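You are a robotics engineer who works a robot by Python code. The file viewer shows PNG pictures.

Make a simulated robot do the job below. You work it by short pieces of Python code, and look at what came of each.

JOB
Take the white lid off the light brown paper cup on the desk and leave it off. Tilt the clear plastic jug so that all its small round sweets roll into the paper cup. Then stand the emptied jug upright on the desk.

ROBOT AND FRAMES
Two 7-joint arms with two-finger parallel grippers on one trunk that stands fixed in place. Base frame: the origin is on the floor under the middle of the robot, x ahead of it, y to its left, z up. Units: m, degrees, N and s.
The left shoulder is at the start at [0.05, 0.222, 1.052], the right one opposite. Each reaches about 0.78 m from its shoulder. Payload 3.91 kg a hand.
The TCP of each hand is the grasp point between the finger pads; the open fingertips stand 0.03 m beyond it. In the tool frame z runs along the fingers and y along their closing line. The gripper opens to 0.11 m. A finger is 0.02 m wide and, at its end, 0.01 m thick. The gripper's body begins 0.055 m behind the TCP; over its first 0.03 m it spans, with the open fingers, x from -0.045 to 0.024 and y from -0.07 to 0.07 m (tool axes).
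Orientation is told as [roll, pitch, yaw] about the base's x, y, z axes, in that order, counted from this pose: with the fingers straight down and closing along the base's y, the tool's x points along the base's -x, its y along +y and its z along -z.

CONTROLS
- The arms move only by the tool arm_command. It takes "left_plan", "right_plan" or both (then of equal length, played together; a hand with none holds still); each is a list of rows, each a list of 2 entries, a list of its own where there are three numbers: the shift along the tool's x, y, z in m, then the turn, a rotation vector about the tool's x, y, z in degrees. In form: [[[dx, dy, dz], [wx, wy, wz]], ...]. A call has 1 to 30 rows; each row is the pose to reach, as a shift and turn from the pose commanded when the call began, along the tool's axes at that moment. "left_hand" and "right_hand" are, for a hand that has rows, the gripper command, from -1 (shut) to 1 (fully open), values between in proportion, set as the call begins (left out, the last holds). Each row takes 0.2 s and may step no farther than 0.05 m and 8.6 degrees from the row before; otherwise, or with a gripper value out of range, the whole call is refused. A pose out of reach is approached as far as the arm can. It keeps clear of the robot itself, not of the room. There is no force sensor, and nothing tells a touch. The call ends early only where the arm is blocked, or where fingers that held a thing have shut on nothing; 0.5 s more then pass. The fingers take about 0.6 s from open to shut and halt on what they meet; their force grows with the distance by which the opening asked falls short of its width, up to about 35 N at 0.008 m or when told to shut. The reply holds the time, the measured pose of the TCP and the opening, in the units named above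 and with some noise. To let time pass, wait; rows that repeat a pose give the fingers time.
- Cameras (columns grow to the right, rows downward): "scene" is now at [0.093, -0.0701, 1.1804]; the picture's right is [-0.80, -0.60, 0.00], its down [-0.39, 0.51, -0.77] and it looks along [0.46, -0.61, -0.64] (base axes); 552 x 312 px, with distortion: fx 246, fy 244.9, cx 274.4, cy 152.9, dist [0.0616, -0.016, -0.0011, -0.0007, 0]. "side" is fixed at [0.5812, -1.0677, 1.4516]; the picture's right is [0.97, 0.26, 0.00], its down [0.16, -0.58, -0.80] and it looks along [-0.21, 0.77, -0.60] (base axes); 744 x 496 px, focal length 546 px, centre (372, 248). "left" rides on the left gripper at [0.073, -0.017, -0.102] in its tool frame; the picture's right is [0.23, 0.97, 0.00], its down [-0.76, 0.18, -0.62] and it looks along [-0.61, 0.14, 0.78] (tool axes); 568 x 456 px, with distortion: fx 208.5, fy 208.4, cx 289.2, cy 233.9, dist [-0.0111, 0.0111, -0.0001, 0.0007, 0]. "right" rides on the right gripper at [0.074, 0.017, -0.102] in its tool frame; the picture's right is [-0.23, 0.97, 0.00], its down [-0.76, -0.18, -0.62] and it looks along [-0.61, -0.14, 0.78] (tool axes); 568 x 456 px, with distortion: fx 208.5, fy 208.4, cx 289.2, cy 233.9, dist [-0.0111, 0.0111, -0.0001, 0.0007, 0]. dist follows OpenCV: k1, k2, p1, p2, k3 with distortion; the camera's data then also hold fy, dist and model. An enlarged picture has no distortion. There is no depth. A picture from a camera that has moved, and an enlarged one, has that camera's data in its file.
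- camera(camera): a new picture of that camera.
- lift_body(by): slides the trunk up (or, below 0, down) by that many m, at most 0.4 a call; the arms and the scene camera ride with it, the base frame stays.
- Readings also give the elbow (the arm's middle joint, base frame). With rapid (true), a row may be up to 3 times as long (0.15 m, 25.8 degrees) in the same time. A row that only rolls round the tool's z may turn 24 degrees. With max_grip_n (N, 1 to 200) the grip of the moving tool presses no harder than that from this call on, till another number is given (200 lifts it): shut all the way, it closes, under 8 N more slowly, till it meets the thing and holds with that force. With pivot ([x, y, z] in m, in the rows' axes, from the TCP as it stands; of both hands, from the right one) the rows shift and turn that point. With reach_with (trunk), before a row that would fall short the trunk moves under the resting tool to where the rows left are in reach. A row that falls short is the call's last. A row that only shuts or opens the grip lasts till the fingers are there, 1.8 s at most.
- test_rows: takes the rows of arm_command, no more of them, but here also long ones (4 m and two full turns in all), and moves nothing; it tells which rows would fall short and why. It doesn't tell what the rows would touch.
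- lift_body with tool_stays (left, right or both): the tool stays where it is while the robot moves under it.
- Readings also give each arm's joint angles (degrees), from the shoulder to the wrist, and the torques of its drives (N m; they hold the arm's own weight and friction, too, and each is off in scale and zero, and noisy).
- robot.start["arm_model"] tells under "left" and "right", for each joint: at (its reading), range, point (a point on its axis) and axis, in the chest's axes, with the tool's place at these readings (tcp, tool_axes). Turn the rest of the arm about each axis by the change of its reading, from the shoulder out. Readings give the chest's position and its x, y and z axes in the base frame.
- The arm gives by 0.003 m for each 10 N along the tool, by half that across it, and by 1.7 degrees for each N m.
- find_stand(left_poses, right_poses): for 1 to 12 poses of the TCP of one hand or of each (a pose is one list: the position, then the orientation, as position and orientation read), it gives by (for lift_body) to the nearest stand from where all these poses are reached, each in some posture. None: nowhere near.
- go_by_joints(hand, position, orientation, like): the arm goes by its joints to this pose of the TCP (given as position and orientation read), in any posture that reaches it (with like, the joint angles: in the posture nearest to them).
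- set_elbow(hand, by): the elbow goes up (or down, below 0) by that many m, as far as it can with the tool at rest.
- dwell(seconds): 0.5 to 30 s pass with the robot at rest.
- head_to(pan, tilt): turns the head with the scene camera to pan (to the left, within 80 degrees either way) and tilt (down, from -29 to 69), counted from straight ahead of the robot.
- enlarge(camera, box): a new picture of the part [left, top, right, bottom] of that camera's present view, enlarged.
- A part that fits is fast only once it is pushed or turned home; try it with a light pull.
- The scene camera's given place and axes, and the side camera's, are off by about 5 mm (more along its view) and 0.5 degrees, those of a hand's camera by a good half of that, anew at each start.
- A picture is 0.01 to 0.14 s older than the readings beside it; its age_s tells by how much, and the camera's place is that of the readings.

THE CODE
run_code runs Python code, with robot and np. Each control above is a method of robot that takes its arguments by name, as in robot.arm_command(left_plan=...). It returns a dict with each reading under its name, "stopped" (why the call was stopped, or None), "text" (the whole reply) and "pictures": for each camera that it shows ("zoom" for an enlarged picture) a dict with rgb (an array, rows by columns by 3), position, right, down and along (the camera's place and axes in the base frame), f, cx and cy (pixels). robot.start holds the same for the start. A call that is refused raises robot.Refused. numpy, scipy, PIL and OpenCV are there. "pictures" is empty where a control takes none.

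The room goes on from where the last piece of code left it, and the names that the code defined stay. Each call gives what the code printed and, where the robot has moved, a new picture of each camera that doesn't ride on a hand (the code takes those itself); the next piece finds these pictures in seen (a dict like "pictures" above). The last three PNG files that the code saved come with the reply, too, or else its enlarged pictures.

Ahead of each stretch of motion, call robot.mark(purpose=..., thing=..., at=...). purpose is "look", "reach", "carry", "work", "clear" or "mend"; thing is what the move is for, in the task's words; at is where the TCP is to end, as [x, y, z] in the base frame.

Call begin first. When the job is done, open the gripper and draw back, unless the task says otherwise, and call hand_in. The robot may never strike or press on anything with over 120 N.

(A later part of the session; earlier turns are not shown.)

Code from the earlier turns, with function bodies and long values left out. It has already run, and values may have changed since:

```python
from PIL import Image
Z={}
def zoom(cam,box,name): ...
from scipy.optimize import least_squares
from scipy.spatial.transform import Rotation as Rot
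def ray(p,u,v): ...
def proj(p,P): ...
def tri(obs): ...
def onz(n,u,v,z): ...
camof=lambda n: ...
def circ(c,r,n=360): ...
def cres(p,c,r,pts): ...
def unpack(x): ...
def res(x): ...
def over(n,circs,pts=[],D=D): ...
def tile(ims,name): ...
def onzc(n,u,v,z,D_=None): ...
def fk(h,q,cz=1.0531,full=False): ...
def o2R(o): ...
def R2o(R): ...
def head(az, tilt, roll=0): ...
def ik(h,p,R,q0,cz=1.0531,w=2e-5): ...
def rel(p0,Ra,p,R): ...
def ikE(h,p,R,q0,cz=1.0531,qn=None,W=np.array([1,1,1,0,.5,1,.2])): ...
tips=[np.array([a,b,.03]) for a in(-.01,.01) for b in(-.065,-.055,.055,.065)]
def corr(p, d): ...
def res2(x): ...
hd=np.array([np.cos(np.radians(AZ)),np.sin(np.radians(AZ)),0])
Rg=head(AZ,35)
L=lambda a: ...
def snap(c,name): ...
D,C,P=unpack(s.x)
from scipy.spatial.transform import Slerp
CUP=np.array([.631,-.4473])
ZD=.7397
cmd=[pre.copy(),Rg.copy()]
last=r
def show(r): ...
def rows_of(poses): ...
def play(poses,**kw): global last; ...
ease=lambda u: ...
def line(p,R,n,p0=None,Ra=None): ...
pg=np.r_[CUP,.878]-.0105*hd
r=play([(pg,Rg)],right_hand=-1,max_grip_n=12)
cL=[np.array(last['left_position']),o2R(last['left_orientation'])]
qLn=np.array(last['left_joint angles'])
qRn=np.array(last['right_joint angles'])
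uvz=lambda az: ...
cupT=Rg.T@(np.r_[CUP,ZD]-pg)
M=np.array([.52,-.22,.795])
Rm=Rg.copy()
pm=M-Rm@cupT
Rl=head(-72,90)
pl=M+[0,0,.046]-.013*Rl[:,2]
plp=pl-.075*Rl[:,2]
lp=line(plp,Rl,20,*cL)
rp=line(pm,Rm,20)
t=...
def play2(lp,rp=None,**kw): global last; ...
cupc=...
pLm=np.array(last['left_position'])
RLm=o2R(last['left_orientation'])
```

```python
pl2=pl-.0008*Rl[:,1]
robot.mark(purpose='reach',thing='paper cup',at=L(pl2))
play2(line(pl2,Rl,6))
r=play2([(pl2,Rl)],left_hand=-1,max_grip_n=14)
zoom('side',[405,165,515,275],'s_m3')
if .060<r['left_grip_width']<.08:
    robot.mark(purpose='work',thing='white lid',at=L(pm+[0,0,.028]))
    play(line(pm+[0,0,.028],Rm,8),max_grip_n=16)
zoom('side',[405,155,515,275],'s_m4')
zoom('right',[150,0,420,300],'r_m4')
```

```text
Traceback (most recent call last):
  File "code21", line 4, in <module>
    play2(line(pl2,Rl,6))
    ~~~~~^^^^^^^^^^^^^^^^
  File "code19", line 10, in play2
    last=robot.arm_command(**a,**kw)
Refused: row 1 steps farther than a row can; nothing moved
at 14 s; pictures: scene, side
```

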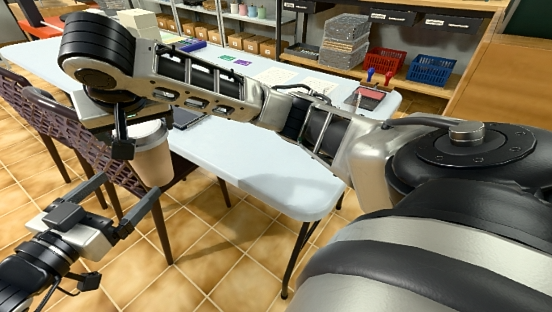

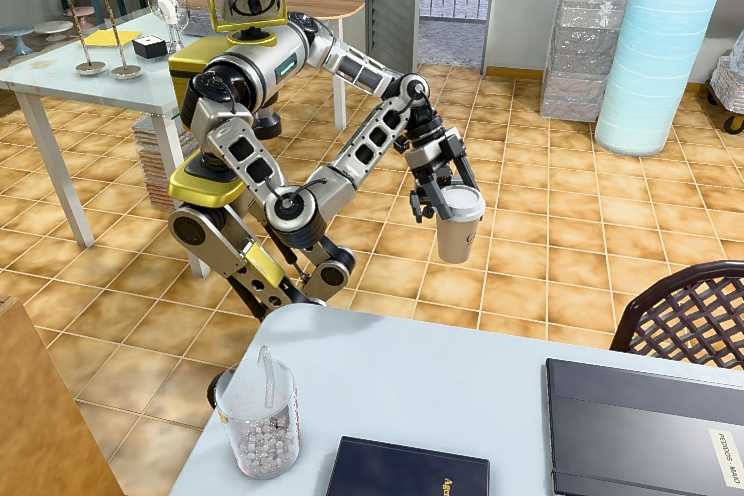

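```python
robot.mark(purpose='reach',thing='paper cup',at=L(pl2))
play2(line(pl2,Rl,6,*cL))
r=play2([(pl2,Rl)],left_hand=-1,max_grip_n=14)
zoom('side',[405,165,515,275],'s_m3')
if .060<r['left_grip_width']<.08:
    robot.mark(purpose='work',thing='white lid',at=L(pm+[0,0,.028]))
    play(line(pm+[0,0,.028],Rm,8),max_grip_n=16)
zoom('side',[405,155,515,275],'s_m4')
zoom('right',[150,0,420,300],'r_m4')
```

```text
time: 16.0
left_position: [0.5159, -0.2066, 0.8415]
left_orientation: [-7.8, -89.8, -64.2]
left_grip_width: 0.11
left_joint angles: [61.8, 2.4, -88.5, 63.0, -152.6, -15.0, -143.9]
left_joint torques: [13.57, -1.16, 6.16, 0.54, 0.17, -0.77, -0.01]
left_elbow: [0.3133, 0.2131, 0.9122]
right_position: [0.5101, -0.2164, 0.9344]
right_orientation: [-0.1, -35.0, -22.0]
right_grip_width: 0.0905
right_joint angles: [63.0, 37.2, -48.4, 111.1, 39.2, -111.0, 68.0]
right_joint torques: [16.09, 1.8, 3.06, 2.23, -0.43, 0.27, -0.02]
right_elbow: [0.2756, -0.391, 0.9523]
left joints allow a turn about the tool's z of: [30.0, -340.0]
trunk travel left (down, up): [-0.294, 0.188]
chest position: [-0.0008, 0.0001, 1.0518]
chest axes: [[1.0, 0.0, 0.0], [0.0, 1.0, 0.0], [0.0, 0.0, 1.0]]
head pan, tilt: [-52.9, 39.7]
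errL [0.0007 0.0013 0.0005] [0.1801 0.087  0.    ] errR [-0.0002 -0.0003  0.0011]
time: 18.4
left_position: [0.516, -0.2067, 0.8415]
left_orientation: [0.9, -89.9, -72.8]
left_grip_width: 0.0686
left_joint angles: [61.8, 2.4, -88.5, 63.0, -152.6, -15.0, -143.9]
left_joint torques: [13.05, -0.83, 6.45, 0.77, 0.1, -0.75, -0.04]
left_elbow: [0.3133, 0.2131, 0.9122]
right_position: [0.5101, -0.2165, 0.9344]
right_orientation: [-0.1, -35.0, -22.0]
right_grip_width: 0.0905
right_joint angles: [63.0, 37.2, -48.4, 111.1, 39.1, -111.0, 68.0]
right_joint torques: [16.55, 1.07, 3.1, 2.34, -0.44, 0.24, -0.02]
right_elbow: [0.2756, -0.391, 0.9523]
left joints allow a turn about the tool's z of: [30.0, -340.0]
trunk travel left (down, up): [-0.294, 0.188]
chest position: [-0.0008, 0.0001, 1.0518]
chest axes: [[1.0, 0.0, 0.0], [0.0, 1.0, 0.0], [0.0, 0.0, 1.0]]
head pan, tilt: [-52.9, 39.7]
errL [0.0008 0.0012 0.0005] [0.0956 0.0295 0.1   ] errR [-0.0002 -0.0004  0.0011]
s_m3 (496, 744, 3) {'position': array([ 0.5812, -1.0677,  1.4516]), 'right': array([0.966 , 0.2585, 0.    ]), 'down': array([ 0.1556, -0.5815, -0.7985]), 'along': array([-0.2064,  0.7713, -0.602 ]), 'f': 2463.0, 'cx': -24.8, 'cy': 374.3, 'age_s': 0.121}
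{'time': 20.4, 'stopped': None, 'right_position': [0.5108, -0.216, 0.9627], 'right_orientation': [-0.2, -35.0, -22.0], 'right_grip_width': 0.0901, 'right_joint angles': [76.7, 41.9, -60.7, 110.1, 50.6, -106.8, 74.5], 'right_joint torques': [16.74, 0.74, 3.29, 0.26, -0.41, 0.21, 0.02], 'right_elbow': [0.2788, -0.4076, 1.009], 'chest position': [-0.0008, 0.0001, 1.052]}
err [0.0005 0.0001 0.0014] [-0.1519  0.0614 -0.1147]
s_m4 (496, 744, 3) {'position': array([ 0.5812, -1.0677,  1.4516]), 'right': array([0.966 , 0.2585, 0.    ]), 'down': array([ 0.1556, -0.5815, -0.7985]), 'along': array([-0.2064,  0.7713, -0.602 ]), 'f': 2257.7, 'cx': 8.3, 'cy': 384.4, 'age_s': 0.105}
r_m4 (453, 568, 3) {'position': array([ 0.4065, -0.1549,  1.0035]), 'right': array([0.5398, 0.8324, 0.1254]), 'down': array([ 0.1808, -0.2602,  0.9485]), 'along': array([ 0.8221, -0.4894, -0.2909]), 'f': 315.4, 'cx': 290.6, 'cy': 352.5, 'age_s': 0.12}
at 20 s; pictures: scene, side, s_m3.png, s_m4.png, r_m4.png
```

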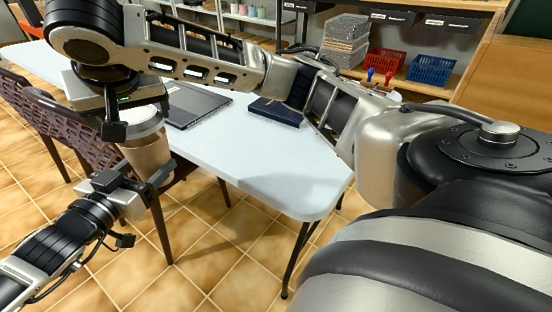

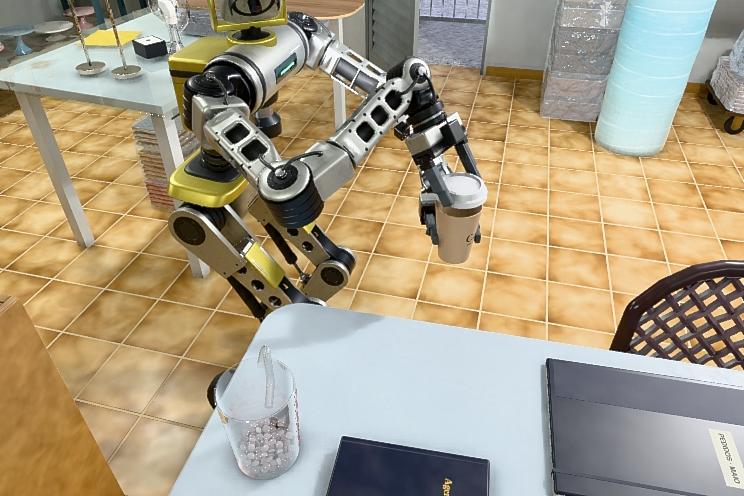

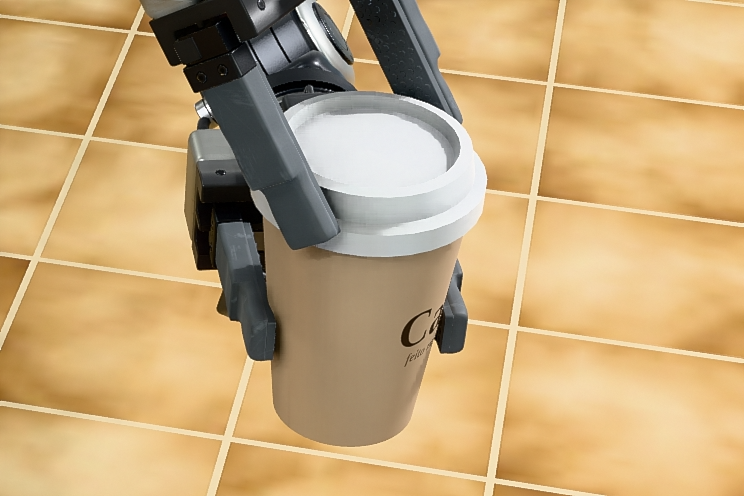

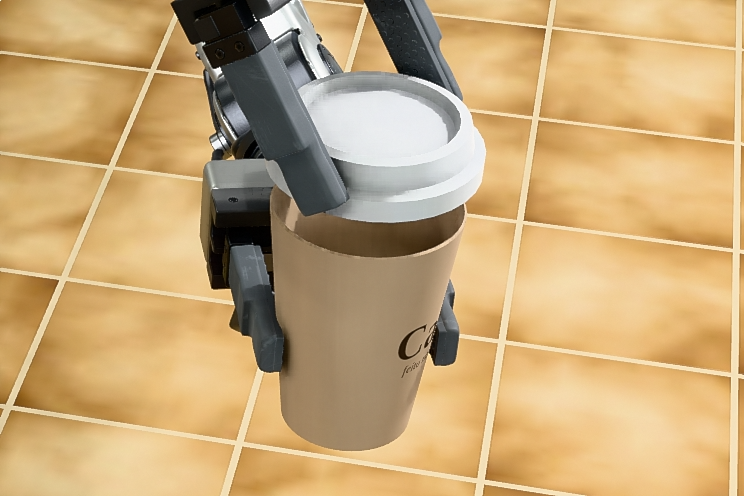

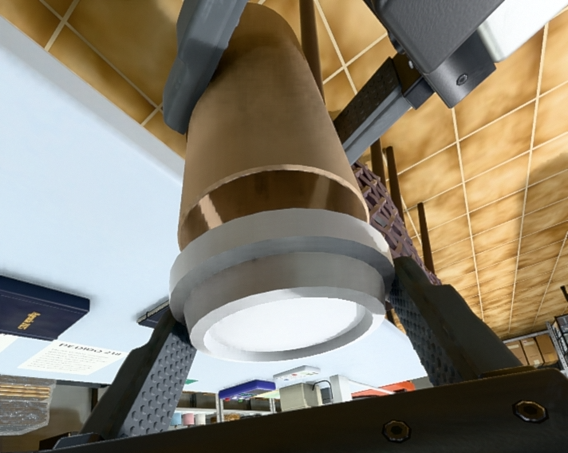

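```python
from math import comb
def bez(ctrl,Ra,Rb,n,rot=(0,1),ez=ease):
    ctrl=np.array(ctrl,float);k=len(ctrl)-1;tt=np.linspace(0,1,400)
    B=sum(comb(k,i)*((1-tt)**(k-i)*tt**i)[:,None]*ctrl[i] for i in range(k+1))
    sl=np.r_[0,np.cumsum(np.linalg.norm(np.diff(B,axis=0),axis=1))];sl/=sl[-1]
    S=Slerp([0,1],Rot.from_matrix([Ra,Rb]));out=[]
    for u in np.linspace(0,1,n+1)[1:]:
        e=ez(u);w=np.clip((u-rot[0])/(rot[1]-rot[0]),0,1)
        out.append((np.array([np.interp(e,sl,B[:,j]) for j in range(3)]),S(ease(w)).as_matrix()))
    return out
pd_=np.array([.47,-.456,.7712])
path=bez([cmd[0],[.49,-.41,.98],[.47,-.456,.93],pd_],Rg,Rg,16)
for p,_ in path:print(p)
t=robot.test_rows(right_plan=rows_of(path))['text'];print(t)
if t.startswith('every'):
    robot.mark(purpose='carry',thing='white lid',at=L(pd_))
    play(path)
    zoom('side',[405,165,515,275],'s_m5')
    zoom('right',[150,100,420,320],'r_d1')
    zoom('side',[340,310,470,420],'s_d1')
```

```text
[ 0.5098 -0.2202  0.9617]
[ 0.5086 -0.2321  0.9627]
[ 0.5065 -0.2504  0.964 ]
[ 0.5037 -0.2743  0.9649]
[ 0.5001 -0.3025  0.9647]
[ 0.4957 -0.3338  0.962 ]
[ 0.4905 -0.3666  0.955 ]
[ 0.4847 -0.398   0.9407]
[ 0.4793 -0.4235  0.9175]
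[ 0.4751 -0.4399  0.8882]
[ 0.4725 -0.4488  0.8579]
[ 0.4711 -0.4532  0.8298]
[ 0.4703 -0.4551  0.8059]
[ 0.4701 -0.4558  0.7874]
[ 0.47   -0.456   0.7754]
[ 0.47   -0.456   0.7712]
every row is in reach
{'time': 23.8, 'stopped': None, 'right_position': [0.4703, -0.4563, 0.7722], 'right_orientation': [-0.1, -35.0, -22.0], 'right_grip_width': 0.0901, 'right_joint angles': [46.9, 79.0, -65.3, 103.5, 46.8, -53.4, 60.7], 'right_joint torques': [9.94, 8.12, 3.9, 1.21, -0.36, 0.34, 0.0], 'right_elbow': [0.1124, -0.5116, 1.0074], 'chest position': [-0.0007, 0.0001, 1.0522]}
err [ 0.0003 -0.0003  0.001 ] [-0.076   0.0307 -0.0574]
s_m5 (496, 744, 3) {'position': array([ 0.5812, -1.0677,  1.4516]), 'right': array([0.966 , 0.2585, 0.    ]), 'down': array([ 0.1556, -0.5815, -0.7985]), 'along': array([-0.2064,  0.7713, -0.602 ]), 'f': 2463.0, 'cx': -24.8, 'cy': 374.3, 'age_s': 0.121}
r_d1 (453, 568, 3) {'position': array([ 0.3668, -0.396 ,  0.8136]), 'right': array([0.5389, 0.8328, 0.1266]), 'down': array([ 0.1801, -0.2607,  0.9484]), 'along': array([ 0.8229, -0.4883, -0.2905]), 'f': 428.0, 'cx': 292.9, 'cy': 275.6, 'age_s': 0.103}
s_d1 (496, 744, 3) {'position': array([ 0.5812, -1.0677,  1.4516]), 'right': array([0.966 , 0.2585, 0.    ]), 'down': array([ 0.1556, -0.5815, -0.7985]), 'along': array([-0.2064,  0.7713, -0.602 ]), 'f': 2463.0, 'cx': 223.2, 'cy': -279.6, 'age_s': 0.121}
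at 24 s; pictures: scene, side, s_m5.png, r_d1.png, s_d1.png
```

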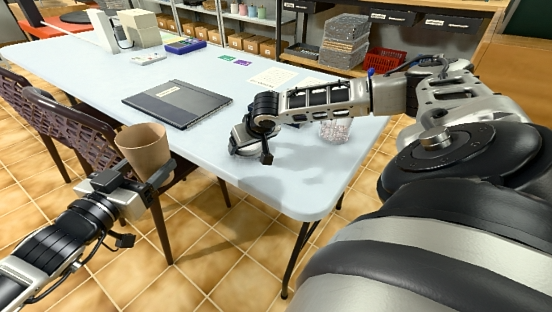

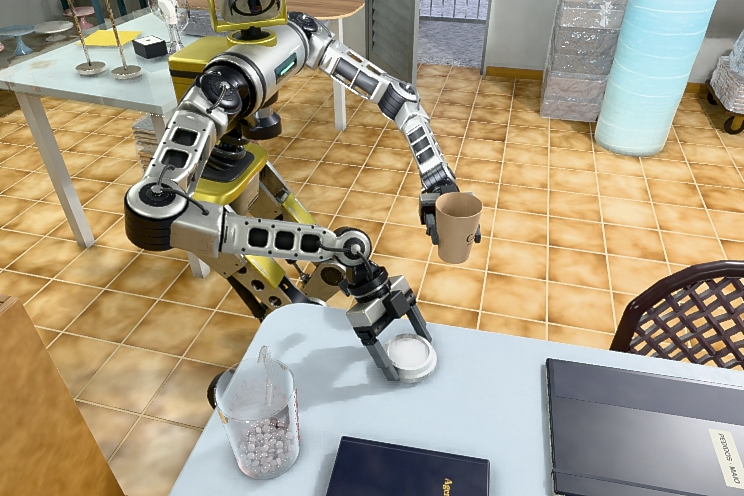

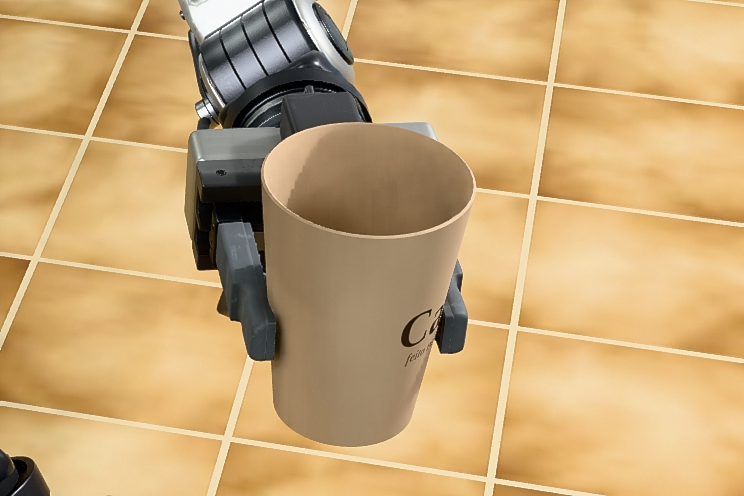

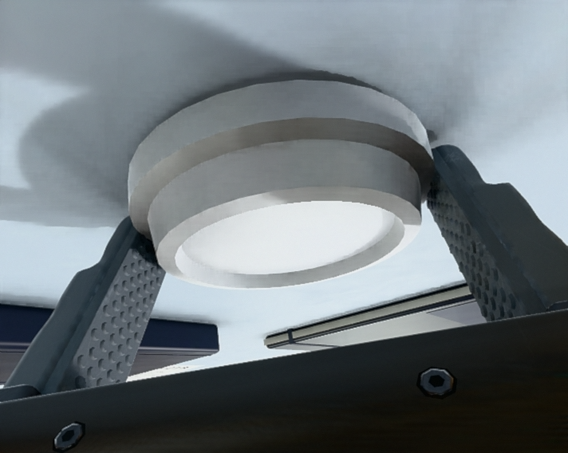

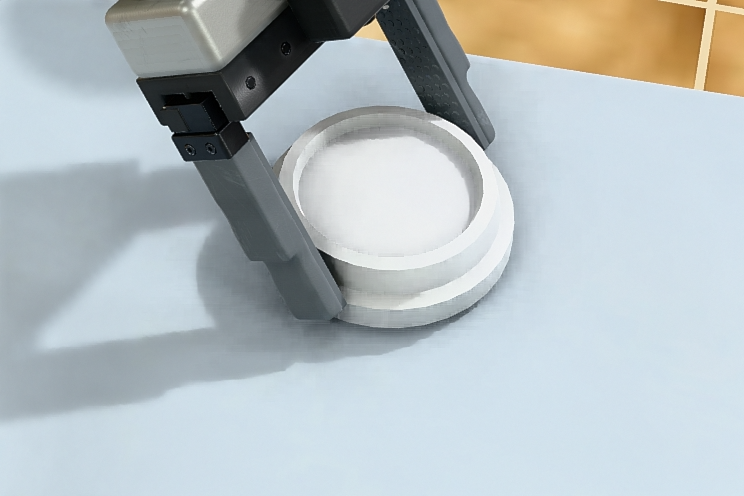

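```python
rim5=[(261,172),(275,147),(310,129),(360,122),(410,129),(450,148),(475,180),(468,208),(435,229),(380,238),(325,231),(283,210)]
rim4=[(180,232),(197,198),(235,174),(285,164),(325,170),(355,188),(369,212)]
bot5=[(275,412),(295,434),(325,444),(360,446),(390,437),(409,420)]
f=least_squares(lambda x:np.r_[cres(corr(Z['s_m5'],D['side']),x[:3],x[3],rim5),cres(corr(Z['r_m4'],D['right']),x[:3],x[3],rim4)],[.52,-.22,.912,.043]);print(f.x,f.fun)
g=least_squares(lambda x:cres(corr(Z['s_m5'],D['side']),(x[0],f.x[1],x[1]),.0302,bot5),[.52,.796]);print(g.x,g.fun)
RC=f.x[3];HC=f.x[2]-g.x[1];print(RC,HC)
pc=np.r_[f.x[:2],f.x[2]+.0303-.018-.001]-.010*hd;print(pc,pm)
pcp=pc+[0,0,.04]
robot.mark(purpose='clear',thing='white lid',at=L(pd_+[0,0,.04]))
play([(pd_-[0,0,.0012],Rg)]*2,right_hand=1)
path=bez([cmd[0],cmd[0]+[0,0,.16],[.485,-.41,1.0],pcp],Rg,Rg,15)
for p,_ in path:print(p)
t=robot.test_rows(right_plan=rows_of(path+line(pc,Rg,4,pcp,Rg)))['text'];print(t)
if t.startswith('every') and last['right_grip_width']>.105 and np.linalg.norm(pc-pm)<.015:
    robot.mark(purpose='reach',thing='paper cup',at=L(pc))
    play(path+line(pc,Rg,5,pcp,Rg))
    zoom('side',[405,155,515,275],'s_m6')
    zoom('right',[150,0,420,300],'r_m6')
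```

```text
[ 0.5203 -0.2201  0.9099  0.0428] [ 0.871  -0.0648 -0.0823  0.8759  1.1641  0.1257 -0.2011 -0.1219 -0.3078
  0.3196  1.4555  0.9141 -1.6624 -0.7468 -0.1871  0.5831  0.3571 -0.6037
 -0.6576]
[0.519  0.7951] [-0.8836  1.1017 -0.0391  0.0004 -0.6209  0.0553]
0.042811932047945006 0.11482797387179433
[ 0.5111 -0.2164  0.9212] [ 0.5103 -0.2161  0.9333]
{'time': 24.4, 'stopped': None, 'right_position': [0.4708, -0.456, 0.7702], 'right_orientation': [-0.1, -35.0, -22.0], 'right_grip_width': 0.1099, 'right_joint angles': [46.7, 79.0, -65.3, 103.5, 46.5, -53.3, 61.0], 'right_joint torques': [10.0, 7.9, 3.94, 1.02, -0.32, 0.37, -0.03], 'right_elbow': [0.1117, -0.5112, 1.0074], 'chest position': [-0.0008, 0.0001, 1.0522]}
err [0.0008 0.     0.0002] [-0.076   0.0307 -0.0574]
[ 0.47   -0.456   0.7749]
[ 0.4701 -0.4558  0.7887]
[ 0.4703 -0.4549  0.81  ]
[ 0.471  -0.4524  0.8373]
[ 0.4725 -0.4467  0.8691]
[ 0.4752 -0.4354  0.9027]
[ 0.4795 -0.415   0.934 ]
[ 0.4853 -0.3847  0.9566]
[ 0.4914 -0.3494  0.9681]
[ 0.497  -0.3144  0.9716]
[ 0.5018 -0.2825  0.9707]
[ 0.5057 -0.2555  0.9678]
[ 0.5086 -0.2346  0.9646]
[ 0.5104 -0.2211  0.9622]
[ 0.5111 -0.2164  0.9612]
every row is in reach
{'time': 28.7, 'stopped': None, 'right_position': [0.5109, -0.2169, 0.921], 'right_orientation': [-0.1, -35.0, -22.0], 'right_grip_width': 0.1099, 'right_joint angles': [70.7, 42.8, -61.6, 111.3, 45.8, -103.1, 75.5], 'right_joint torques': [15.77, 1.18, 3.43, 1.52, -0.53, 0.22, 0.01], 'right_elbow': [0.2704, -0.4109, 0.9877], 'chest position': [-0.0001, -0.0006, 1.0521]}
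err [-0.0002 -0.0005 -0.0002] [-0.076   0.0307 -0.0574]
s_m6 (496, 744, 3) {'position': array([ 0.5812, -1.0677,  1.4516]), 'right': array([0.966 , 0.2585, 0.    ]), 'down': array([ 0.1556, -0.5815, -0.7985]), 'along': array([-0.2064,  0.7713, -0.602 ]), 'f': 2257.7, 'cx': 8.3, 'cy': 384.4, 'age_s': 0.121}
r_m6 (453, 568, 3) {'position': array([ 0.4079, -0.155 ,  0.9631]), 'right': array([0.5398, 0.8318, 0.1291]), 'down': array([ 0.1794, -0.2635,  0.9479]), 'along': array([ 0.8225, -0.4885, -0.2914]), 'f': 315.4, 'cx': 290.6, 'cy': 352.5, 'age_s': 0.103}
at 29 s; pictures: scene, side, s_m6.png, r_m6.png
```

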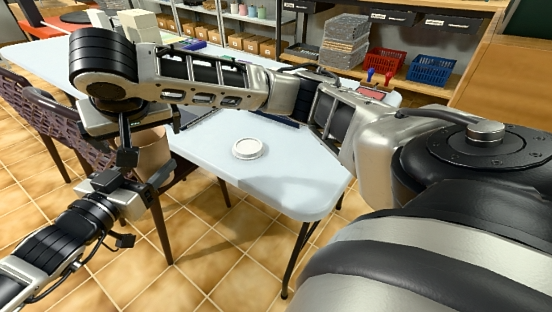

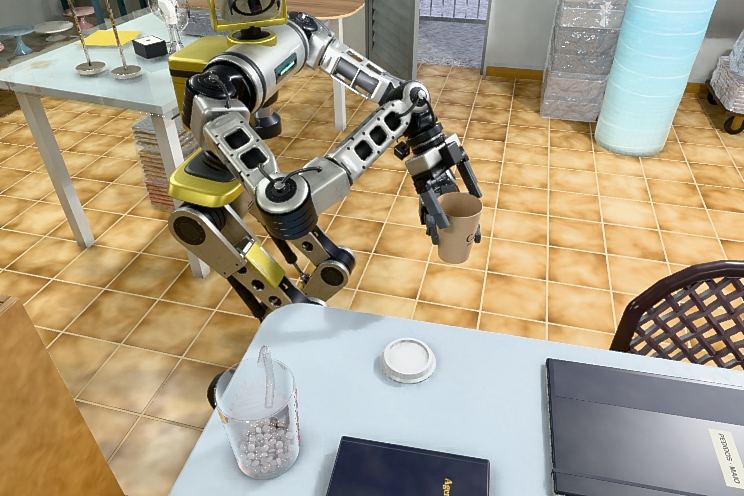

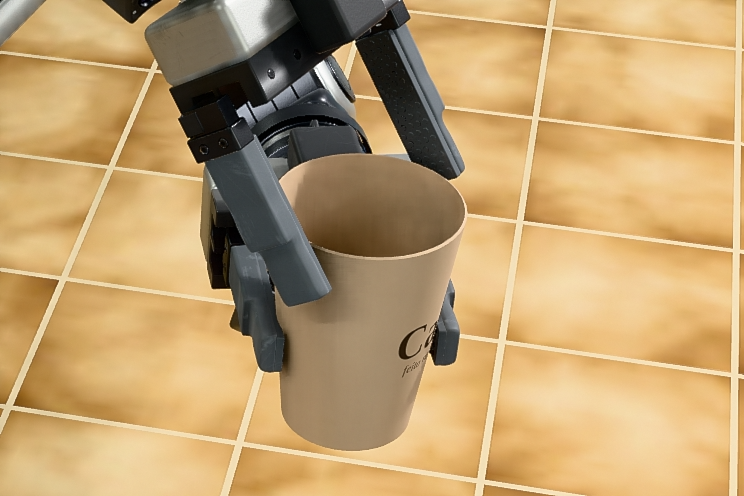

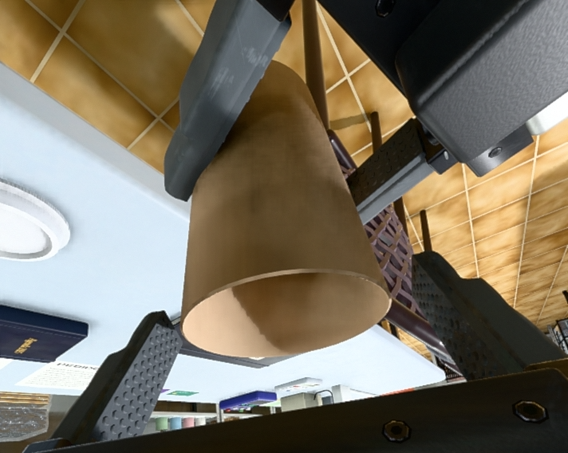

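```python
r=play([(pc,Rg)],right_hand=-1,max_grip_n=10)
if .078<r['right_grip_width']<.09:
    CUP2=np.array([.624,-.453]);ps=np.r_[CUP2,.8655]-.010*hd
    plr=cL[0]-.13*Rl[:,2]+[0,0,.03]
    rp=bez([pc,[.56,-.34,.925],ps+[0,0,.075],ps],Rg,Rg,16);lp=line(plr,Rl,10,*cL)+[(plr,Rl)]*6
    t=robot.test_rows(left_plan=[rel(*cL,p,R) for p,R in lp],right_plan=rows_of(rp))['text'];print(t)
    if t.startswith('every'):
        robot.mark(purpose='clear',thing='paper cup',at=L(plr))
        r=play2([tuple(cL)]*2,left_hand=1)
        if r['left_grip_width']>.1:
            robot.mark(purpose='carry',thing='paper cup',at=L(ps))
            play2(lp,rp)
zoom('side',[440,270,580,400],'s_p1')
zoom('right',[150,0,420,300],'r_p1')
```

```text
{'time': 30.9, 'stopped': None, 'right_position': [0.5124, -0.2172, 0.9203], 'right_orientation': [-0.2, -35.2, -22.1], 'right_grip_width': 0.0847, 'right_joint angles': [72.3, 43.3, -63.5, 111.2, 46.7, -102.1, 76.4], 'right_joint torques': [15.75, 0.56, 3.52, 1.2, -0.48, 0.13, -0.01], 'right_elbow': [0.2699, -0.4123, 0.9909], 'chest position': [-0.001, 0.0006, 1.0516]}
err [ 0.0013 -0.0008 -0.0009] [-0.2267 -0.1239 -0.215 ]
every row is in reach
time: 31.7
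left_position: [0.516, -0.2068, 0.8414]
left_orientation: [-5.7, -89.7, -66.1]
left_grip_width: 0.1099
left_joint angles: [62.4, 2.4, -89.6, 62.9, -149.4, -15.3, -146.2]
left_joint torques: [13.23, -0.76, 6.52, 0.37, 0.12, -0.77, -0.09]
left_elbow: [0.3145, 0.2151, 0.913]
right_position: [0.5124, -0.2172, 0.9201]
right_orientation: [-0.2, -35.2, -22.1]
right_grip_width: 0.0847
right_joint angles: [72.3, 43.3, -63.5, 111.2, 46.7, -102.1, 76.4]
right_joint torques: [16.11, 0.86, 3.42, 1.3, -0.48, 0.12, 0.01]
right_elbow: [0.2699, -0.4123, 0.9909]
left joints allow a turn about the tool's z of: [30.0, -340.0]
trunk travel left (down, up): [-0.294, 0.188]
chest position: [-0.001, 0.0006, 1.0516]
chest axes: [[1.0, 0.0, 0.0], [0.0, 1.0, 0.0], [0.0, 0.0, 1.0]]
head pan, tilt: [-52.9, 39.7]
errL [0.0008 0.0011 0.0004] [0.2745 0.1211 0.2   ] errR [ 0.0013 -0.0008 -0.0011]
time: 35.3
left_position: [0.4744, -0.0833, 0.8703]
left_orientation: [-6.1, -89.7, -65.8]
left_grip_width: 0.1099
left_joint angles: [60.9, 29.1, -86.5, 94.4, -148.9, -9.9, -147.7]
left_joint torques: [11.96, 1.46, 7.25, 0.74, 0.06, -0.8, -0.08]
left_elbow: [0.286, 0.3489, 0.9209]
right_position: [0.6138, -0.4496, 0.8662]
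right_orientation: [0.0, -35.0, -21.9]
right_grip_width: 0.0847
right_joint angles: [67.4, 53.3, -58.4, 70.6, 52.5, -68.9, 37.0]
right_joint torques: [17.79, 3.16, 3.53, 2.3, -0.25, 0.57, -0.04]
right_elbow: [0.2331, -0.4494, 0.9894]
left joints allow a turn about the tool's z of: [30.0, -350.0]
right joints allow a turn about the tool's z of: [210.0, -210.0]
trunk travel left (down, up): [-0.294, 0.188]
chest position: [-0.0004, -0.0002, 1.0545]
chest axes: [[1.0, 0.0, -0.0001], [0.0, 1.0, 0.0001], [0.0001, -0.0001, 1.0]]
head pan, tilt: [-52.9, 39.7]
errL [-0.0006  0.0009 -0.0007] [0.2737 0.1227 0.1   ] errR [-0.0009 -0.0003  0.0007]
s_p1 (496, 744, 3) {'position': array([ 0.5812, -1.0677,  1.4516]), 'right': array([0.966 , 0.2585, 0.    ]), 'down': array([ 0.1556, -0.5815, -0.7985]), 'along': array([-0.2064,  0.7713, -0.602 ]), 'f': 2084.1, 'cx': -154.5, 'cy': -83.9, 'age_s': 0.12}
r_p1 (453, 568, 3) {'position': array([ 0.5116, -0.3872,  0.9071]), 'right': array([0.5393, 0.8323, 0.1284]), 'down': array([ 0.1803, -0.2631,  0.9478]), 'along': array([ 0.8226, -0.488 , -0.2919]), 'f': 315.4, 'cx': 290.6, 'cy': 352.5, 'age_s': 0.103}
at 35 s; pictures: scene, side, s_p1.png, r_p1.png
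```

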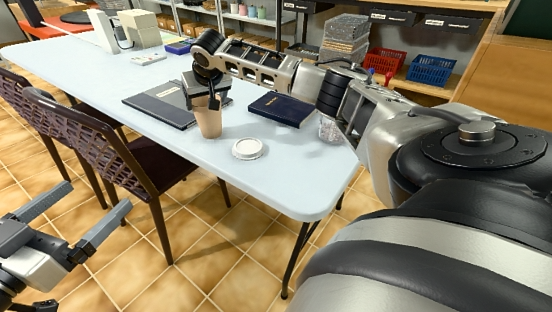

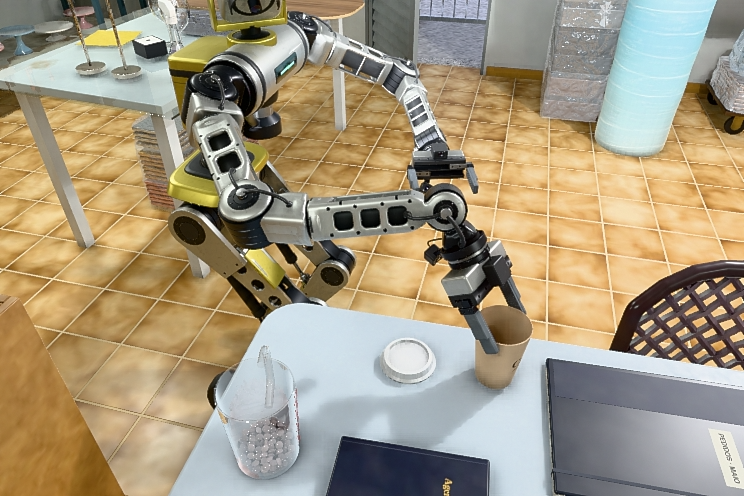

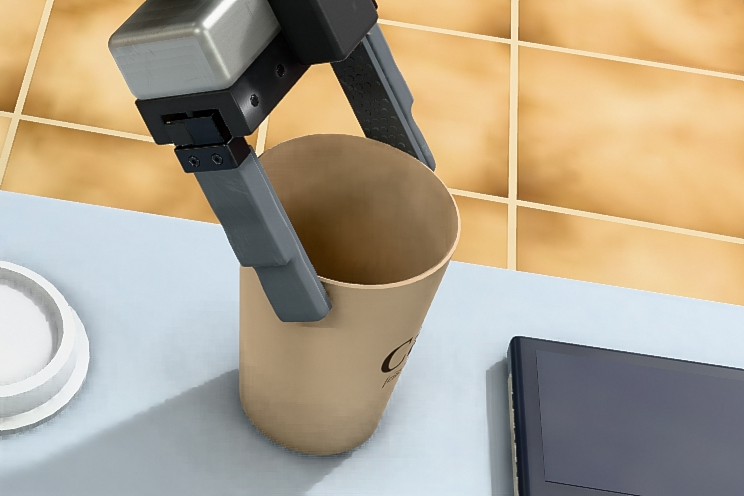

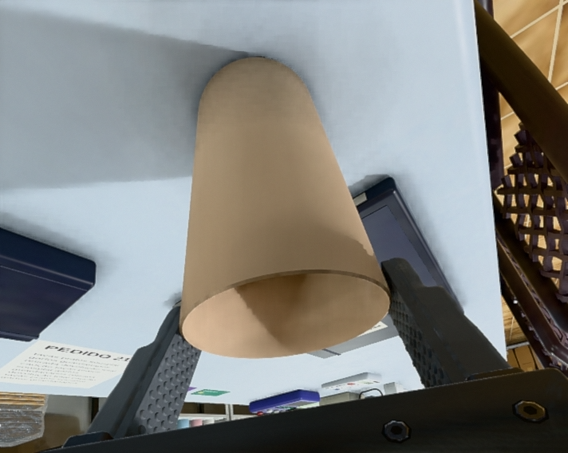

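```python
JUG=np.array([.3197,-.6739]);HA=np.degrees(np.arctan2(*(P['h_ub'][:2]-JUG)[::-1]));print(HA)
nH=uvz(HA+90)
def onH(n,u,v):
    o,d=ray(corr(Z[n],D[camof(n)]),u,v);X=o+d*((np.r_[JUG,0]-o)@nH)/(d@nH);return np.array([(X-np.r_[JUG,0])@uvz(HA),X[2]-ZD])
for nm,pts in dict(mid=[(678,255),(765,265),(810,305),(835,380),(860,520),(880,650),(875,715),(775,745)],outer=[(675,228),(765,238),(810,265),(845,330),(890,500),(918,660),(905,750),(795,781)],inner=[(685,282),(765,292),(785,340),(820,520),(845,670),(830,690),(752,715)]).items():
    print(nm,[onH('l_jug',568-u/2,453-v/2) for u,v in pts])
snap('left','l_w')
```

```text
106.81446413974666
mid [array([0.0493, 0.1245]), array([0.0825, 0.1209]), array([0.0951, 0.1127]), array([0.0974, 0.0991]), array([0.0946, 0.0751]), array([0.0911, 0.0542]), array([0.0847, 0.0436]), array([0.0483, 0.0347])]
outer [array([0.0504, 0.1302]), array([0.0848, 0.1261]), array([0.0984, 0.1201]), array([0.1048, 0.1079]), array([0.1056, 0.0789]), array([0.102 , 0.0537]), array([0.0915, 0.0393]), array([0.0529, 0.0296])]
inner [array([0.05  , 0.1188]), array([0.0803, 0.1157]), array([0.0835, 0.1065]), array([0.0813, 0.0745]), array([0.0783, 0.0499]), array([0.0718, 0.0461]), array([0.042 , 0.0388])]
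at 35 s; pictures: l_w.png
```

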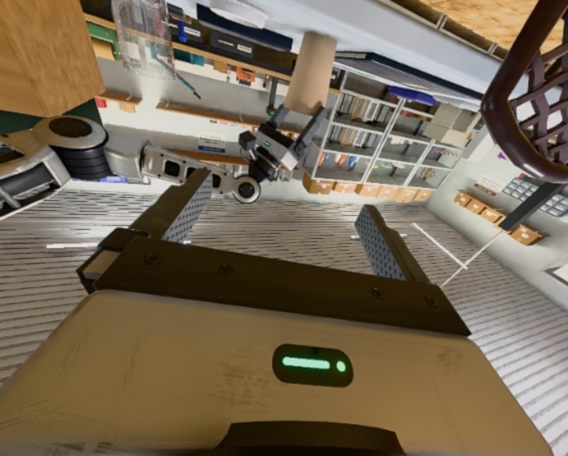

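```python
for z in(.75,.85,.95,1.05):print('wood',z,onzc('side0',15,297,z),onzc('side0',125,495,z),onzc('l_w',105,92,z),onzc('right0',120,45,z),onzc('right0',192,66,z))
JZ=.8794-ZD;JR=.0515
Rj=head(HA-180,86);pj=np.r_[JUG,ZD+.1155]+.089*uvz(HA);pjp=pj-.06*Rj[:,2]+[0,0,.004]
p_rel=cmd[0]-[0,0,.0012]
pathA=bez([p_rel,p_rel+[-.025,.01,.11],[.42,-.42,.97],[.27,-.44,.875],pjp],Rg,Rj,22,rot=(.12,.95))
for p,R in pathA:
    F=np.array([p+R@[a,b,c] for a in(-.01,.01) for b in(-.07,-.055,.055,.07) for c in(-.05,0,.03)])
    cam=p+R@[.074,.017,-.102]
    print(p,'minz',F[:,2].min().round(3),'cup',np.linalg.norm(F[:,:2]-CUP2,axis=1).min().round(3),'jug',np.linalg.norm(F[:,:2]-JUG,axis=1).min().round(3),cam)
# jug frame: origin bottom centre, x away from the handle, z up
RJ0=Rot.from_euler('z',HA-180,degrees=True).as_matrix();OJ0=np.r_[JUG,ZD]
G=[RJ0.T@(pj-OJ0),RJ0.T@Rj]     # tool in jug frame
PSI,PHI=50,45
def jugpose(th,lip):
    RJ=Rot.from_rotvec(np.radians(th)*uvz(PSI+90)).as_matrix()@Rot.from_euler('z',PSI-PHI,degrees=True).as_matrix()
    return np.array(lip)-RJ@(JR*uvz(PHI)+[0,0,JZ]),RJ
def tool(O,RJ):return O+RJ@G[0],RJ@G[1]
ZR=ZD+.115
pp=[tool(*jugpose(th,np.r_[CUP2,ZR+dz]+dx*uvz(PSI))) for th,dx,dz in[(55,-.03,.03),(75,-.02,.017),(90,-.016,.008),(110,-.016,0),(130,-.018,-.003)]]
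q=np.array(last['right_joint angles'])
for p,R in pathA[3::3]+[(pj,Rj),(pj+[0,0,.06],Rj)]+pp:
    q,e=ikE('right',p,R,q);print(p,q.round(),round(e,4),fk('right',q,full=True)[2][3])
print(robot.test_rows(right_plan=rows_of(pathA+[(pj,Rj),(pj+[0,0,.06],Rj)]+pp))['text'])
```

```text
wood 0.75 [-0.2725 -0.5004  0.75  ] [ 0.1664 -0.7892  0.75  ] [0.4946 0.2341 0.75  ] [ 0.0917 -0.589   0.75  ] [ 0.1506 -0.4702  0.75  ]
wood 0.85 [-0.1497 -0.5823  0.85  ] [ 0.2263 -0.8297  0.85  ] [ 0.3482 -0.2472  0.85  ] [ 0.1119 -0.5327  0.85  ] [ 0.16   -0.4356  0.85  ]
wood 0.95 [-0.0269 -0.6642  0.95  ] [ 0.2861 -0.8702  0.95  ] [ 0.2018 -0.7284  0.95  ] [ 0.1321 -0.4764  0.95  ] [ 0.1694 -0.401   0.95  ]
wood 1.05 [ 0.0958 -0.7461  1.05  ] [ 0.346  -0.9107  1.05  ] [ 0.0553 -1.2097  1.05  ] [ 0.1522 -0.4201  1.05  ] [ 0.1788 -0.3664  1.05  ]
[ 0.6141 -0.449   0.8668] minz 0.837 cup 0.055 jug 0.291 [ 0.51   -0.3886  0.9079]
[ 0.612  -0.4483  0.8739] minz 0.844 cup 0.055 jug 0.29 [ 0.5079 -0.3879  0.915 ]
[ 0.6075 -0.4471  0.8848] minz 0.854 cup 0.055 jug 0.287 [ 0.5035 -0.3866  0.9258]
[ 0.5994 -0.4454  0.8981] minz 0.868 cup 0.052 jug 0.282 [ 0.4957 -0.3832  0.9376]
[ 0.5864 -0.4432  0.912 ] minz 0.881 cup 0.05 jug 0.274 [ 0.4836 -0.3777  0.9482]
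[ 0.5683 -0.4409  0.9243] minz 0.892 cup 0.05 jug 0.263 [ 0.467  -0.3707  0.9558]
[ 0.5457 -0.4388  0.9335] minz 0.901 cup 0.056 jug 0.251 [ 0.4468 -0.3629  0.9589]
[ 0.5199 -0.4372  0.939 ] minz 0.906 cup 0.069 jug 0.239 [ 0.4244 -0.3552  0.957 ]
[ 0.4921 -0.4364  0.9408] minz 0.908 cup 0.087 jug 0.222 [ 0.401  -0.3482  0.9506]
[ 0.4633 -0.4366  0.9394] minz 0.907 cup 0.106 jug 0.203 [ 0.3778 -0.3425  0.9403]
[ 0.4342 -0.4381  0.9352] minz 0.904 cup 0.127 jug 0.186 [ 0.3554 -0.3387  0.9267]
[ 0.4057 -0.441   0.9288] minz 0.899 cup 0.15 jug 0.172 [ 0.3345 -0.3372  0.9108]
[ 0.3784 -0.4455  0.9206] minz 0.892 cup 0.173 jug 0.163 [ 0.3155 -0.3384  0.8933]
[ 0.353  -0.4518  0.9111] minz 0.885 cup 0.196 jug 0.158 [ 0.2987 -0.3425  0.8752]
[ 0.33   -0.46    0.9009] minz 0.878 cup 0.218 jug 0.156 [ 0.2844 -0.3497  0.8571]
[ 0.3103 -0.4704  0.8907] minz 0.87 cup 0.237 jug 0.157 [ 0.273  -0.3599  0.84  ]
[ 0.2948 -0.4828  0.8812] minz 0.863 cup 0.254 jug 0.155 [ 0.265  -0.3728  0.8248]
[ 0.2841 -0.4966  0.8735] minz 0.858 cup 0.268 jug 0.15 [ 0.2607 -0.3875  0.8125]
[ 0.2785 -0.5102  0.8681] minz 0.854 cup 0.277 jug 0.144 [ 0.2599 -0.402   0.8039]
[ 0.2766 -0.5215  0.8651] minz 0.853 cup 0.282 jug 0.138 [ 0.261  -0.414   0.7989]
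[ 0.2765 -0.5288  0.8637] minz 0.852 cup 0.285 jug 0.132 [ 0.2618 -0.4216  0.797 ]
[ 0.2766 -0.5314  0.8634] minz 0.851 cup 0.285 jug 0.13 [ 0.262  -0.4241  0.7967]
[ 0.5994 -0.4454  0.8981] [ 69.  57. -58.  77.  53. -74.  40.] 0.0 [ 0.22   -0.4616  1.0003]
[ 0.5457 -0.4388  0.9335] [ 69.  66. -59.  98.  47. -81.  55.] 0.0 [ 0.181  -0.4873  1.0136]
[ 0.4633 -0.4366  0.9394] [ 65.  77. -62. 121.  34. -90.  77.] 0.0 [ 0.1284 -0.5088  1.0269]
[ 0.3784 -0.4455  0.9206] [  57.   85.  -70.  137.   16. -103.   98.] 0.0 [ 0.0907 -0.5172  1.0351]
[ 0.3103 -0.4704  0.8907] [  42.   88.  -75.  141.   -3. -115.  115.] 0.0003 [ 0.0724 -0.5191  1.0357]
[ 0.2785 -0.5102  0.8681] [ 103.   93. -147.  135.  -12. -115.  125.] 0.0053 [ 0.0506 -0.52    1.0359]
[ 0.2766 -0.5314  0.8634] [ 102.   92. -147.  131.  -12. -115.  127.] 0.0 [ 0.0518 -0.52    1.0362]
[ 0.294  -0.5887  0.8552] [ 103.   97. -144.  121.  -14. -101.  124.] 0.0 [ 0.0287 -0.5189  1.0313]
[ 0.294  -0.5887  0.9152] [ 108.  107. -133.  128.  -14.  -98.  107.] 0.0 [-0.015  -0.5111  1.0174]
[ 0.5016 -0.501   0.9646] [ 123.   89. -118.  104.   62.  -50.   -9.] 0.0 [ 0.074  -0.5195  1.0574]
[ 0.5289 -0.4685  0.976 ] [ 123.   73. -119.  100.   60.  -67.   -9.] 0.0 [ 0.1425 -0.5016  1.1014]
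[ 0.55   -0.4433  0.9771] [ 121.   60. -121.   94.   60.  -76.  -11.] 0.0 [ 0.1958 -0.4711  1.1291]
[ 0.576  -0.4122  0.9705] [ 116.   43. -124.   83.   61.  -86.  -18.] 0.0 [ 0.2597 -0.4138  1.1442]
[ 0.5996 -0.3842  0.9549] [ 109.   28. -127.   68.   60.  -94.  -28.] 0.0 [ 0.3101 -0.3474  1.1283]
every row is in reach
at 35 s; pictures: scene, side
```

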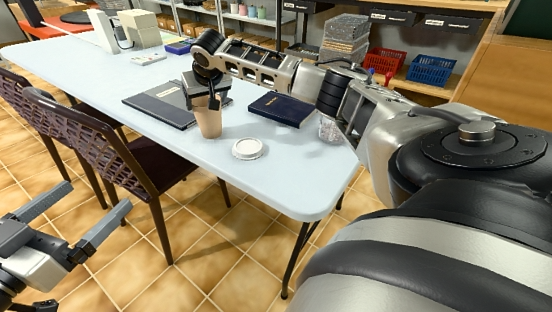

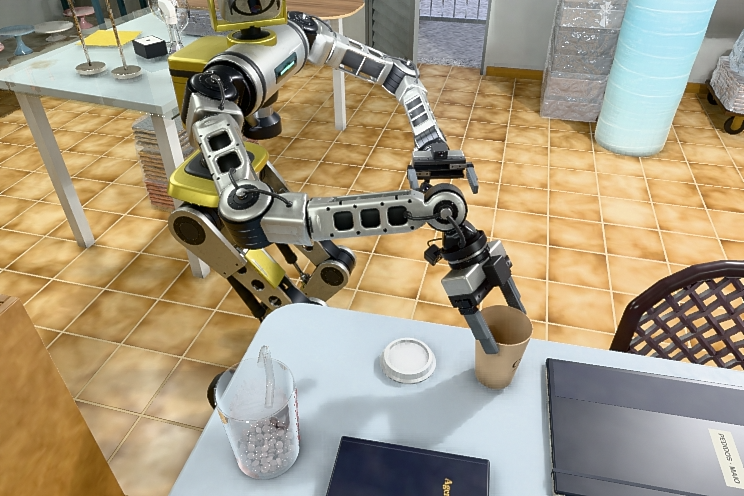

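```python
Rjp=head(HA-180,76);pjp=np.r_[JUG,ZD+.132]+.145*uvz(HA)
pathA=bez([p_rel,p_rel+[-.025,.01,.11],[.43,-.45,.96],[.29,-.49,.90],pjp],Rg,Rjp,20,rot=(.12,1))
q=np.array(last['right_joint angles'])
for p,R in pathA[1::2]:
    F=np.array([p+R@[a,b,c] for a in(-.01,.01) for b in(-.07,-.055,-.025,.025,.055,.07) for c in(-.05,0,.03)])
    q,e=ikE('right',p,R,q)
    print(p,'minz',F[:,2].min().round(3),'jug',np.linalg.norm(F[:,:2]-JUG,axis=1).min().round(3),q.round(),round(e,4))
t=robot.test_rows(right_plan=rows_of(pathA+[(pj,Rj),(pj+[0,0,.06],Rj)]+pp))['text'];print(t)
if t.startswith('every'):
    robot.mark(purpose='clear',thing='paper cup',at=L(pathA[4][0]))
    r=play([(p_rel,Rg)]*2,right_hand=1)
    if r['right_grip_width']>.105:
        robot.mark(purpose='reach',thing='clear plastic jug',at=L(pj))
        play(pathA)
        snap('right','r_j1')
        zoom('side',[180,280,360,490],'s_j1')
        zoom('side',[440,280,570,400],'s_c2')
```

```text
[ 0.6116 -0.4483  0.8752] minz 0.845 jug 0.29 [ 68.  54. -58.  72.  53. -70.  37.] 0.0
[ 0.5966 -0.4465  0.902 ] minz 0.871 jug 0.279 [ 70.  57. -58.  78.  53. -74.  40.] 0.0
[ 0.56   -0.4468  0.9284] minz 0.897 jug 0.253 [ 70.  64. -58.  91.  50. -79.  50.] 0.0
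[ 0.5065 -0.4515  0.9404] minz 0.908 jug 0.22 [ 68.  73. -59. 107.  45. -83.  63.] 0.0
[ 0.4471 -0.4606  0.9385] minz 0.906 jug 0.174 [ 65.  82. -62. 121.  38. -88.  77.] 0.0
[ 0.3895 -0.4736  0.9271] minz 0.897 jug 0.137 [ 60.  90. -66. 132.  28. -93.  92.] 0.0
[ 0.3394 -0.4899  0.9105] minz 0.884 jug 0.124 [ 55.  96. -72. 138.  17. -98. 106.] 0.0
[ 0.3019 -0.5084  0.8925] minz 0.871 jug 0.128 [  49.   98.  -78.  140.    8. -103.  117.] 0.0
[ 0.2819 -0.5264  0.8776] minz 0.859 jug 0.121 [  46.   98.  -82.  137.    3. -106.  125.] 0.0
[ 0.2778 -0.5351  0.8717] minz 0.855 jug 0.116 [  45.   97.  -83.  135.    2. -106.  127.] 0.0
every row is in reach
{'time': 35.8, 'stopped': None, 'right_position': [0.6143, -0.4501, 0.8655], 'right_orientation': [0.0, -35.0, -21.9], 'right_grip_width': 0.1098, 'right_joint angles': [67.3, 53.3, -58.4, 70.5, 52.4, -68.8, 37.0], 'right_joint torques': [17.07, 3.3, 3.46, 2.32, -0.3, 0.54, 0.01], 'right_elbow': [0.2331, -0.4494, 0.9894], 'chest position': [-0.0004, -0.0001, 1.0545]}
err [-0.0004 -0.0008  0.0012] [ 0.  -0.   0.1]
{'time': 40.1, 'stopped': None, 'right_position': [0.2761, -0.5365, 0.8707], 'right_orientation': [-0.8, -75.9, -72.2], 'right_grip_width': 0.1098, 'right_joint angles': [41.9, 98.1, -80.5, 135.7, 2.0, -105.8, 127.6], 'right_joint torques': [3.97, 9.44, 2.32, 1.6, -0.66, -0.57, -0.01], 'right_elbow': [0.0392, -0.5184, 1.0693], 'chest position': [-0.0006, 0.0003, 1.0518]}
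err [-0.0017 -0.0014 -0.001 ] [0.0377 0.2152 0.2095]
s_j1 (496, 744, 3) {'position': array([ 0.5812, -1.0677,  1.4516]), 'right': array([0.966 , 0.2585, 0.    ]), 'down': array([ 0.1556, -0.5815, -0.7985]), 'along': array([-0.2064,  0.7713, -0.602 ]), 'f': 1290.1, 'cx': 612.9, 'cy': -75.6, 'age_s': 0.12}
s_c2 (496, 744, 3) {'position': array([ 0.5812, -1.0677,  1.4516]), 'right': array([0.966 , 0.2585, 0.    ]), 'down': array([ 0.1556, -0.5815, -0.7985]), 'along': array([-0.2064,  0.7713, -0.602 ]), 'f': 2257.7, 'cx': -177.7, 'cy': -132.3, 'age_s': 0.12}
at 40 s; pictures: scene, side, r_j1.png, s_j1.png, s_c2.png
```

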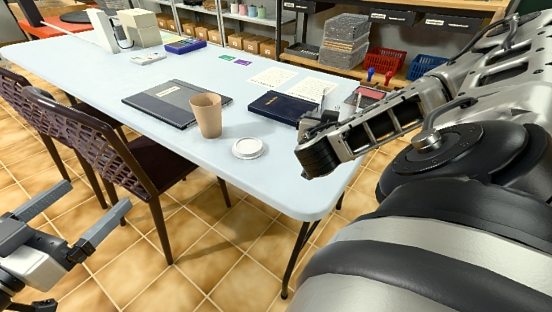

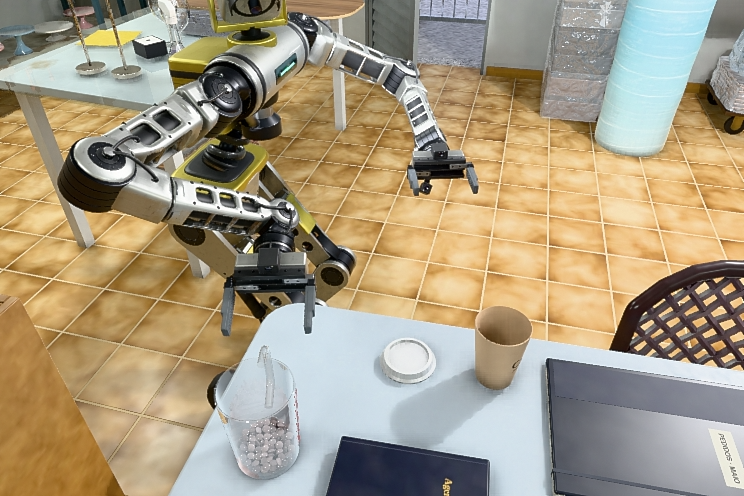

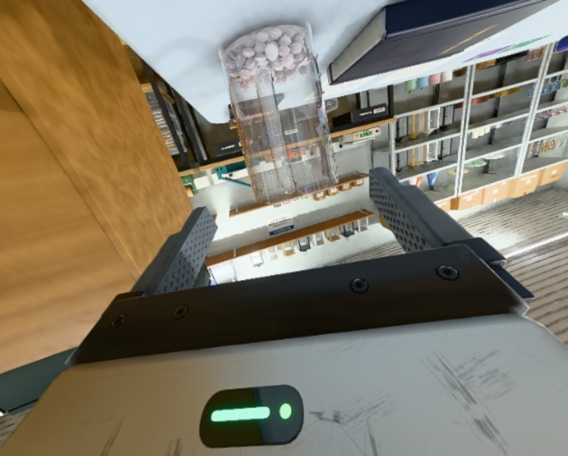

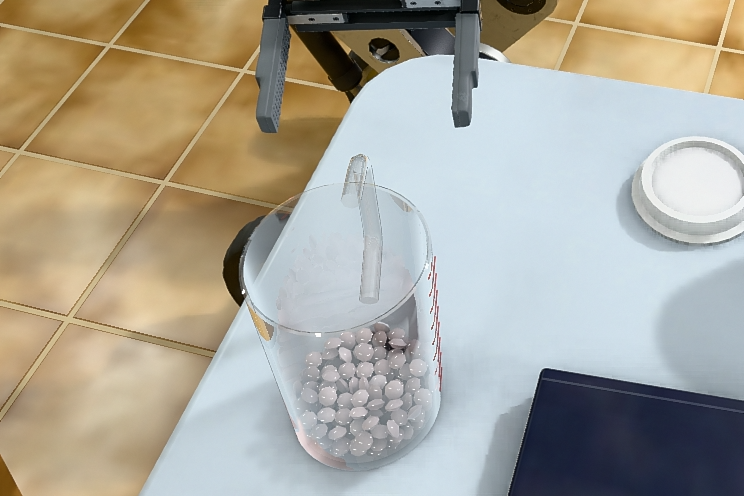

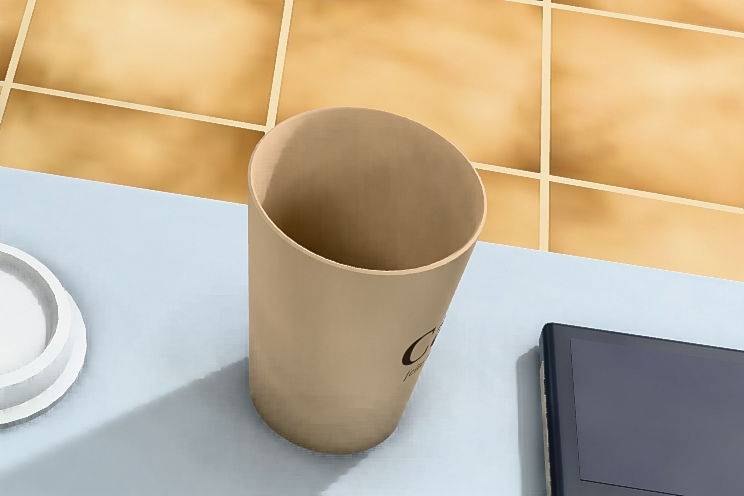

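```python
zoom('right',[190,15,370,215],'r_j2')
HP=[np.r_[JUG,ZD+z]+r_*uvz(HA) for r_,z in[(.05,.1245),(.0825,.121),(.092,.112),(.092,.08),(.09,.054),(.085,.0436),(.048,.035)]]
tile([Z['r_j2']['rgb'],over('r_j2',[C['jugrim'],C['jugbot']],HP,D)],'o1.png')
zoom('right',[245,140,325,210],'r_j3')
f=least_squares(lambda x:np.r_[cres(corr(Z['s_c2'],D['side']),(x[0],x[1],x[2]),x[3],[(248,175),(262,137),(300,113),(345,107),(400,116),(445,138),(478,172),(487,210),(470,248),(430,270),(385,275),(335,266),(290,243),(259,210)]),cres(corr(Z['s_c2'],D['side']),(x[0],x[1],ZD),.0302,[(254,408),(275,433),(305,449),(340,454),(375,446),(395,428)])],[.624,-.453,.855,.043]);print(f.x,f.fun)
```

```text
r_j2 (453, 568, 3) {'position': array([ 0.2582, -0.4194,  0.8243]), 'right': array([0.948 , 0.2338, 0.216 ]), 'down': array([-0.2891,  0.3491,  0.8913]), 'along': array([ 0.133 , -0.9074,  0.3986]), 'f': 473.0, 'cx': 305.1, 'cy': 495.9, 'age_s': 0.102}
r_j3 (453, 568, 3) {'position': array([ 0.2582, -0.4194,  0.8243]), 'right': array([0.948 , 0.2338, 0.216 ]), 'down': array([-0.2891,  0.3491,  0.8913]), 'along': array([ 0.133 , -0.9074,  0.3986]), 'f': 1345.8, 'cx': 311.5, 'cy': 607.6, 'age_s': 0.102}
[ 0.6235 -0.453   0.8543  0.043 ] [-0.4055  0.439   0.4477 -0.5927 -0.745  -0.2467  0.7062  0.1138  1.0432
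  0.6314  0.1168 -0.2425 -0.7514 -1.0257  0.8038  0.7725  0.4482 -0.4693
 -0.7014 -1.4628]
at 40 s; pictures: r_j2.png, o1.png, r_j3.png
```

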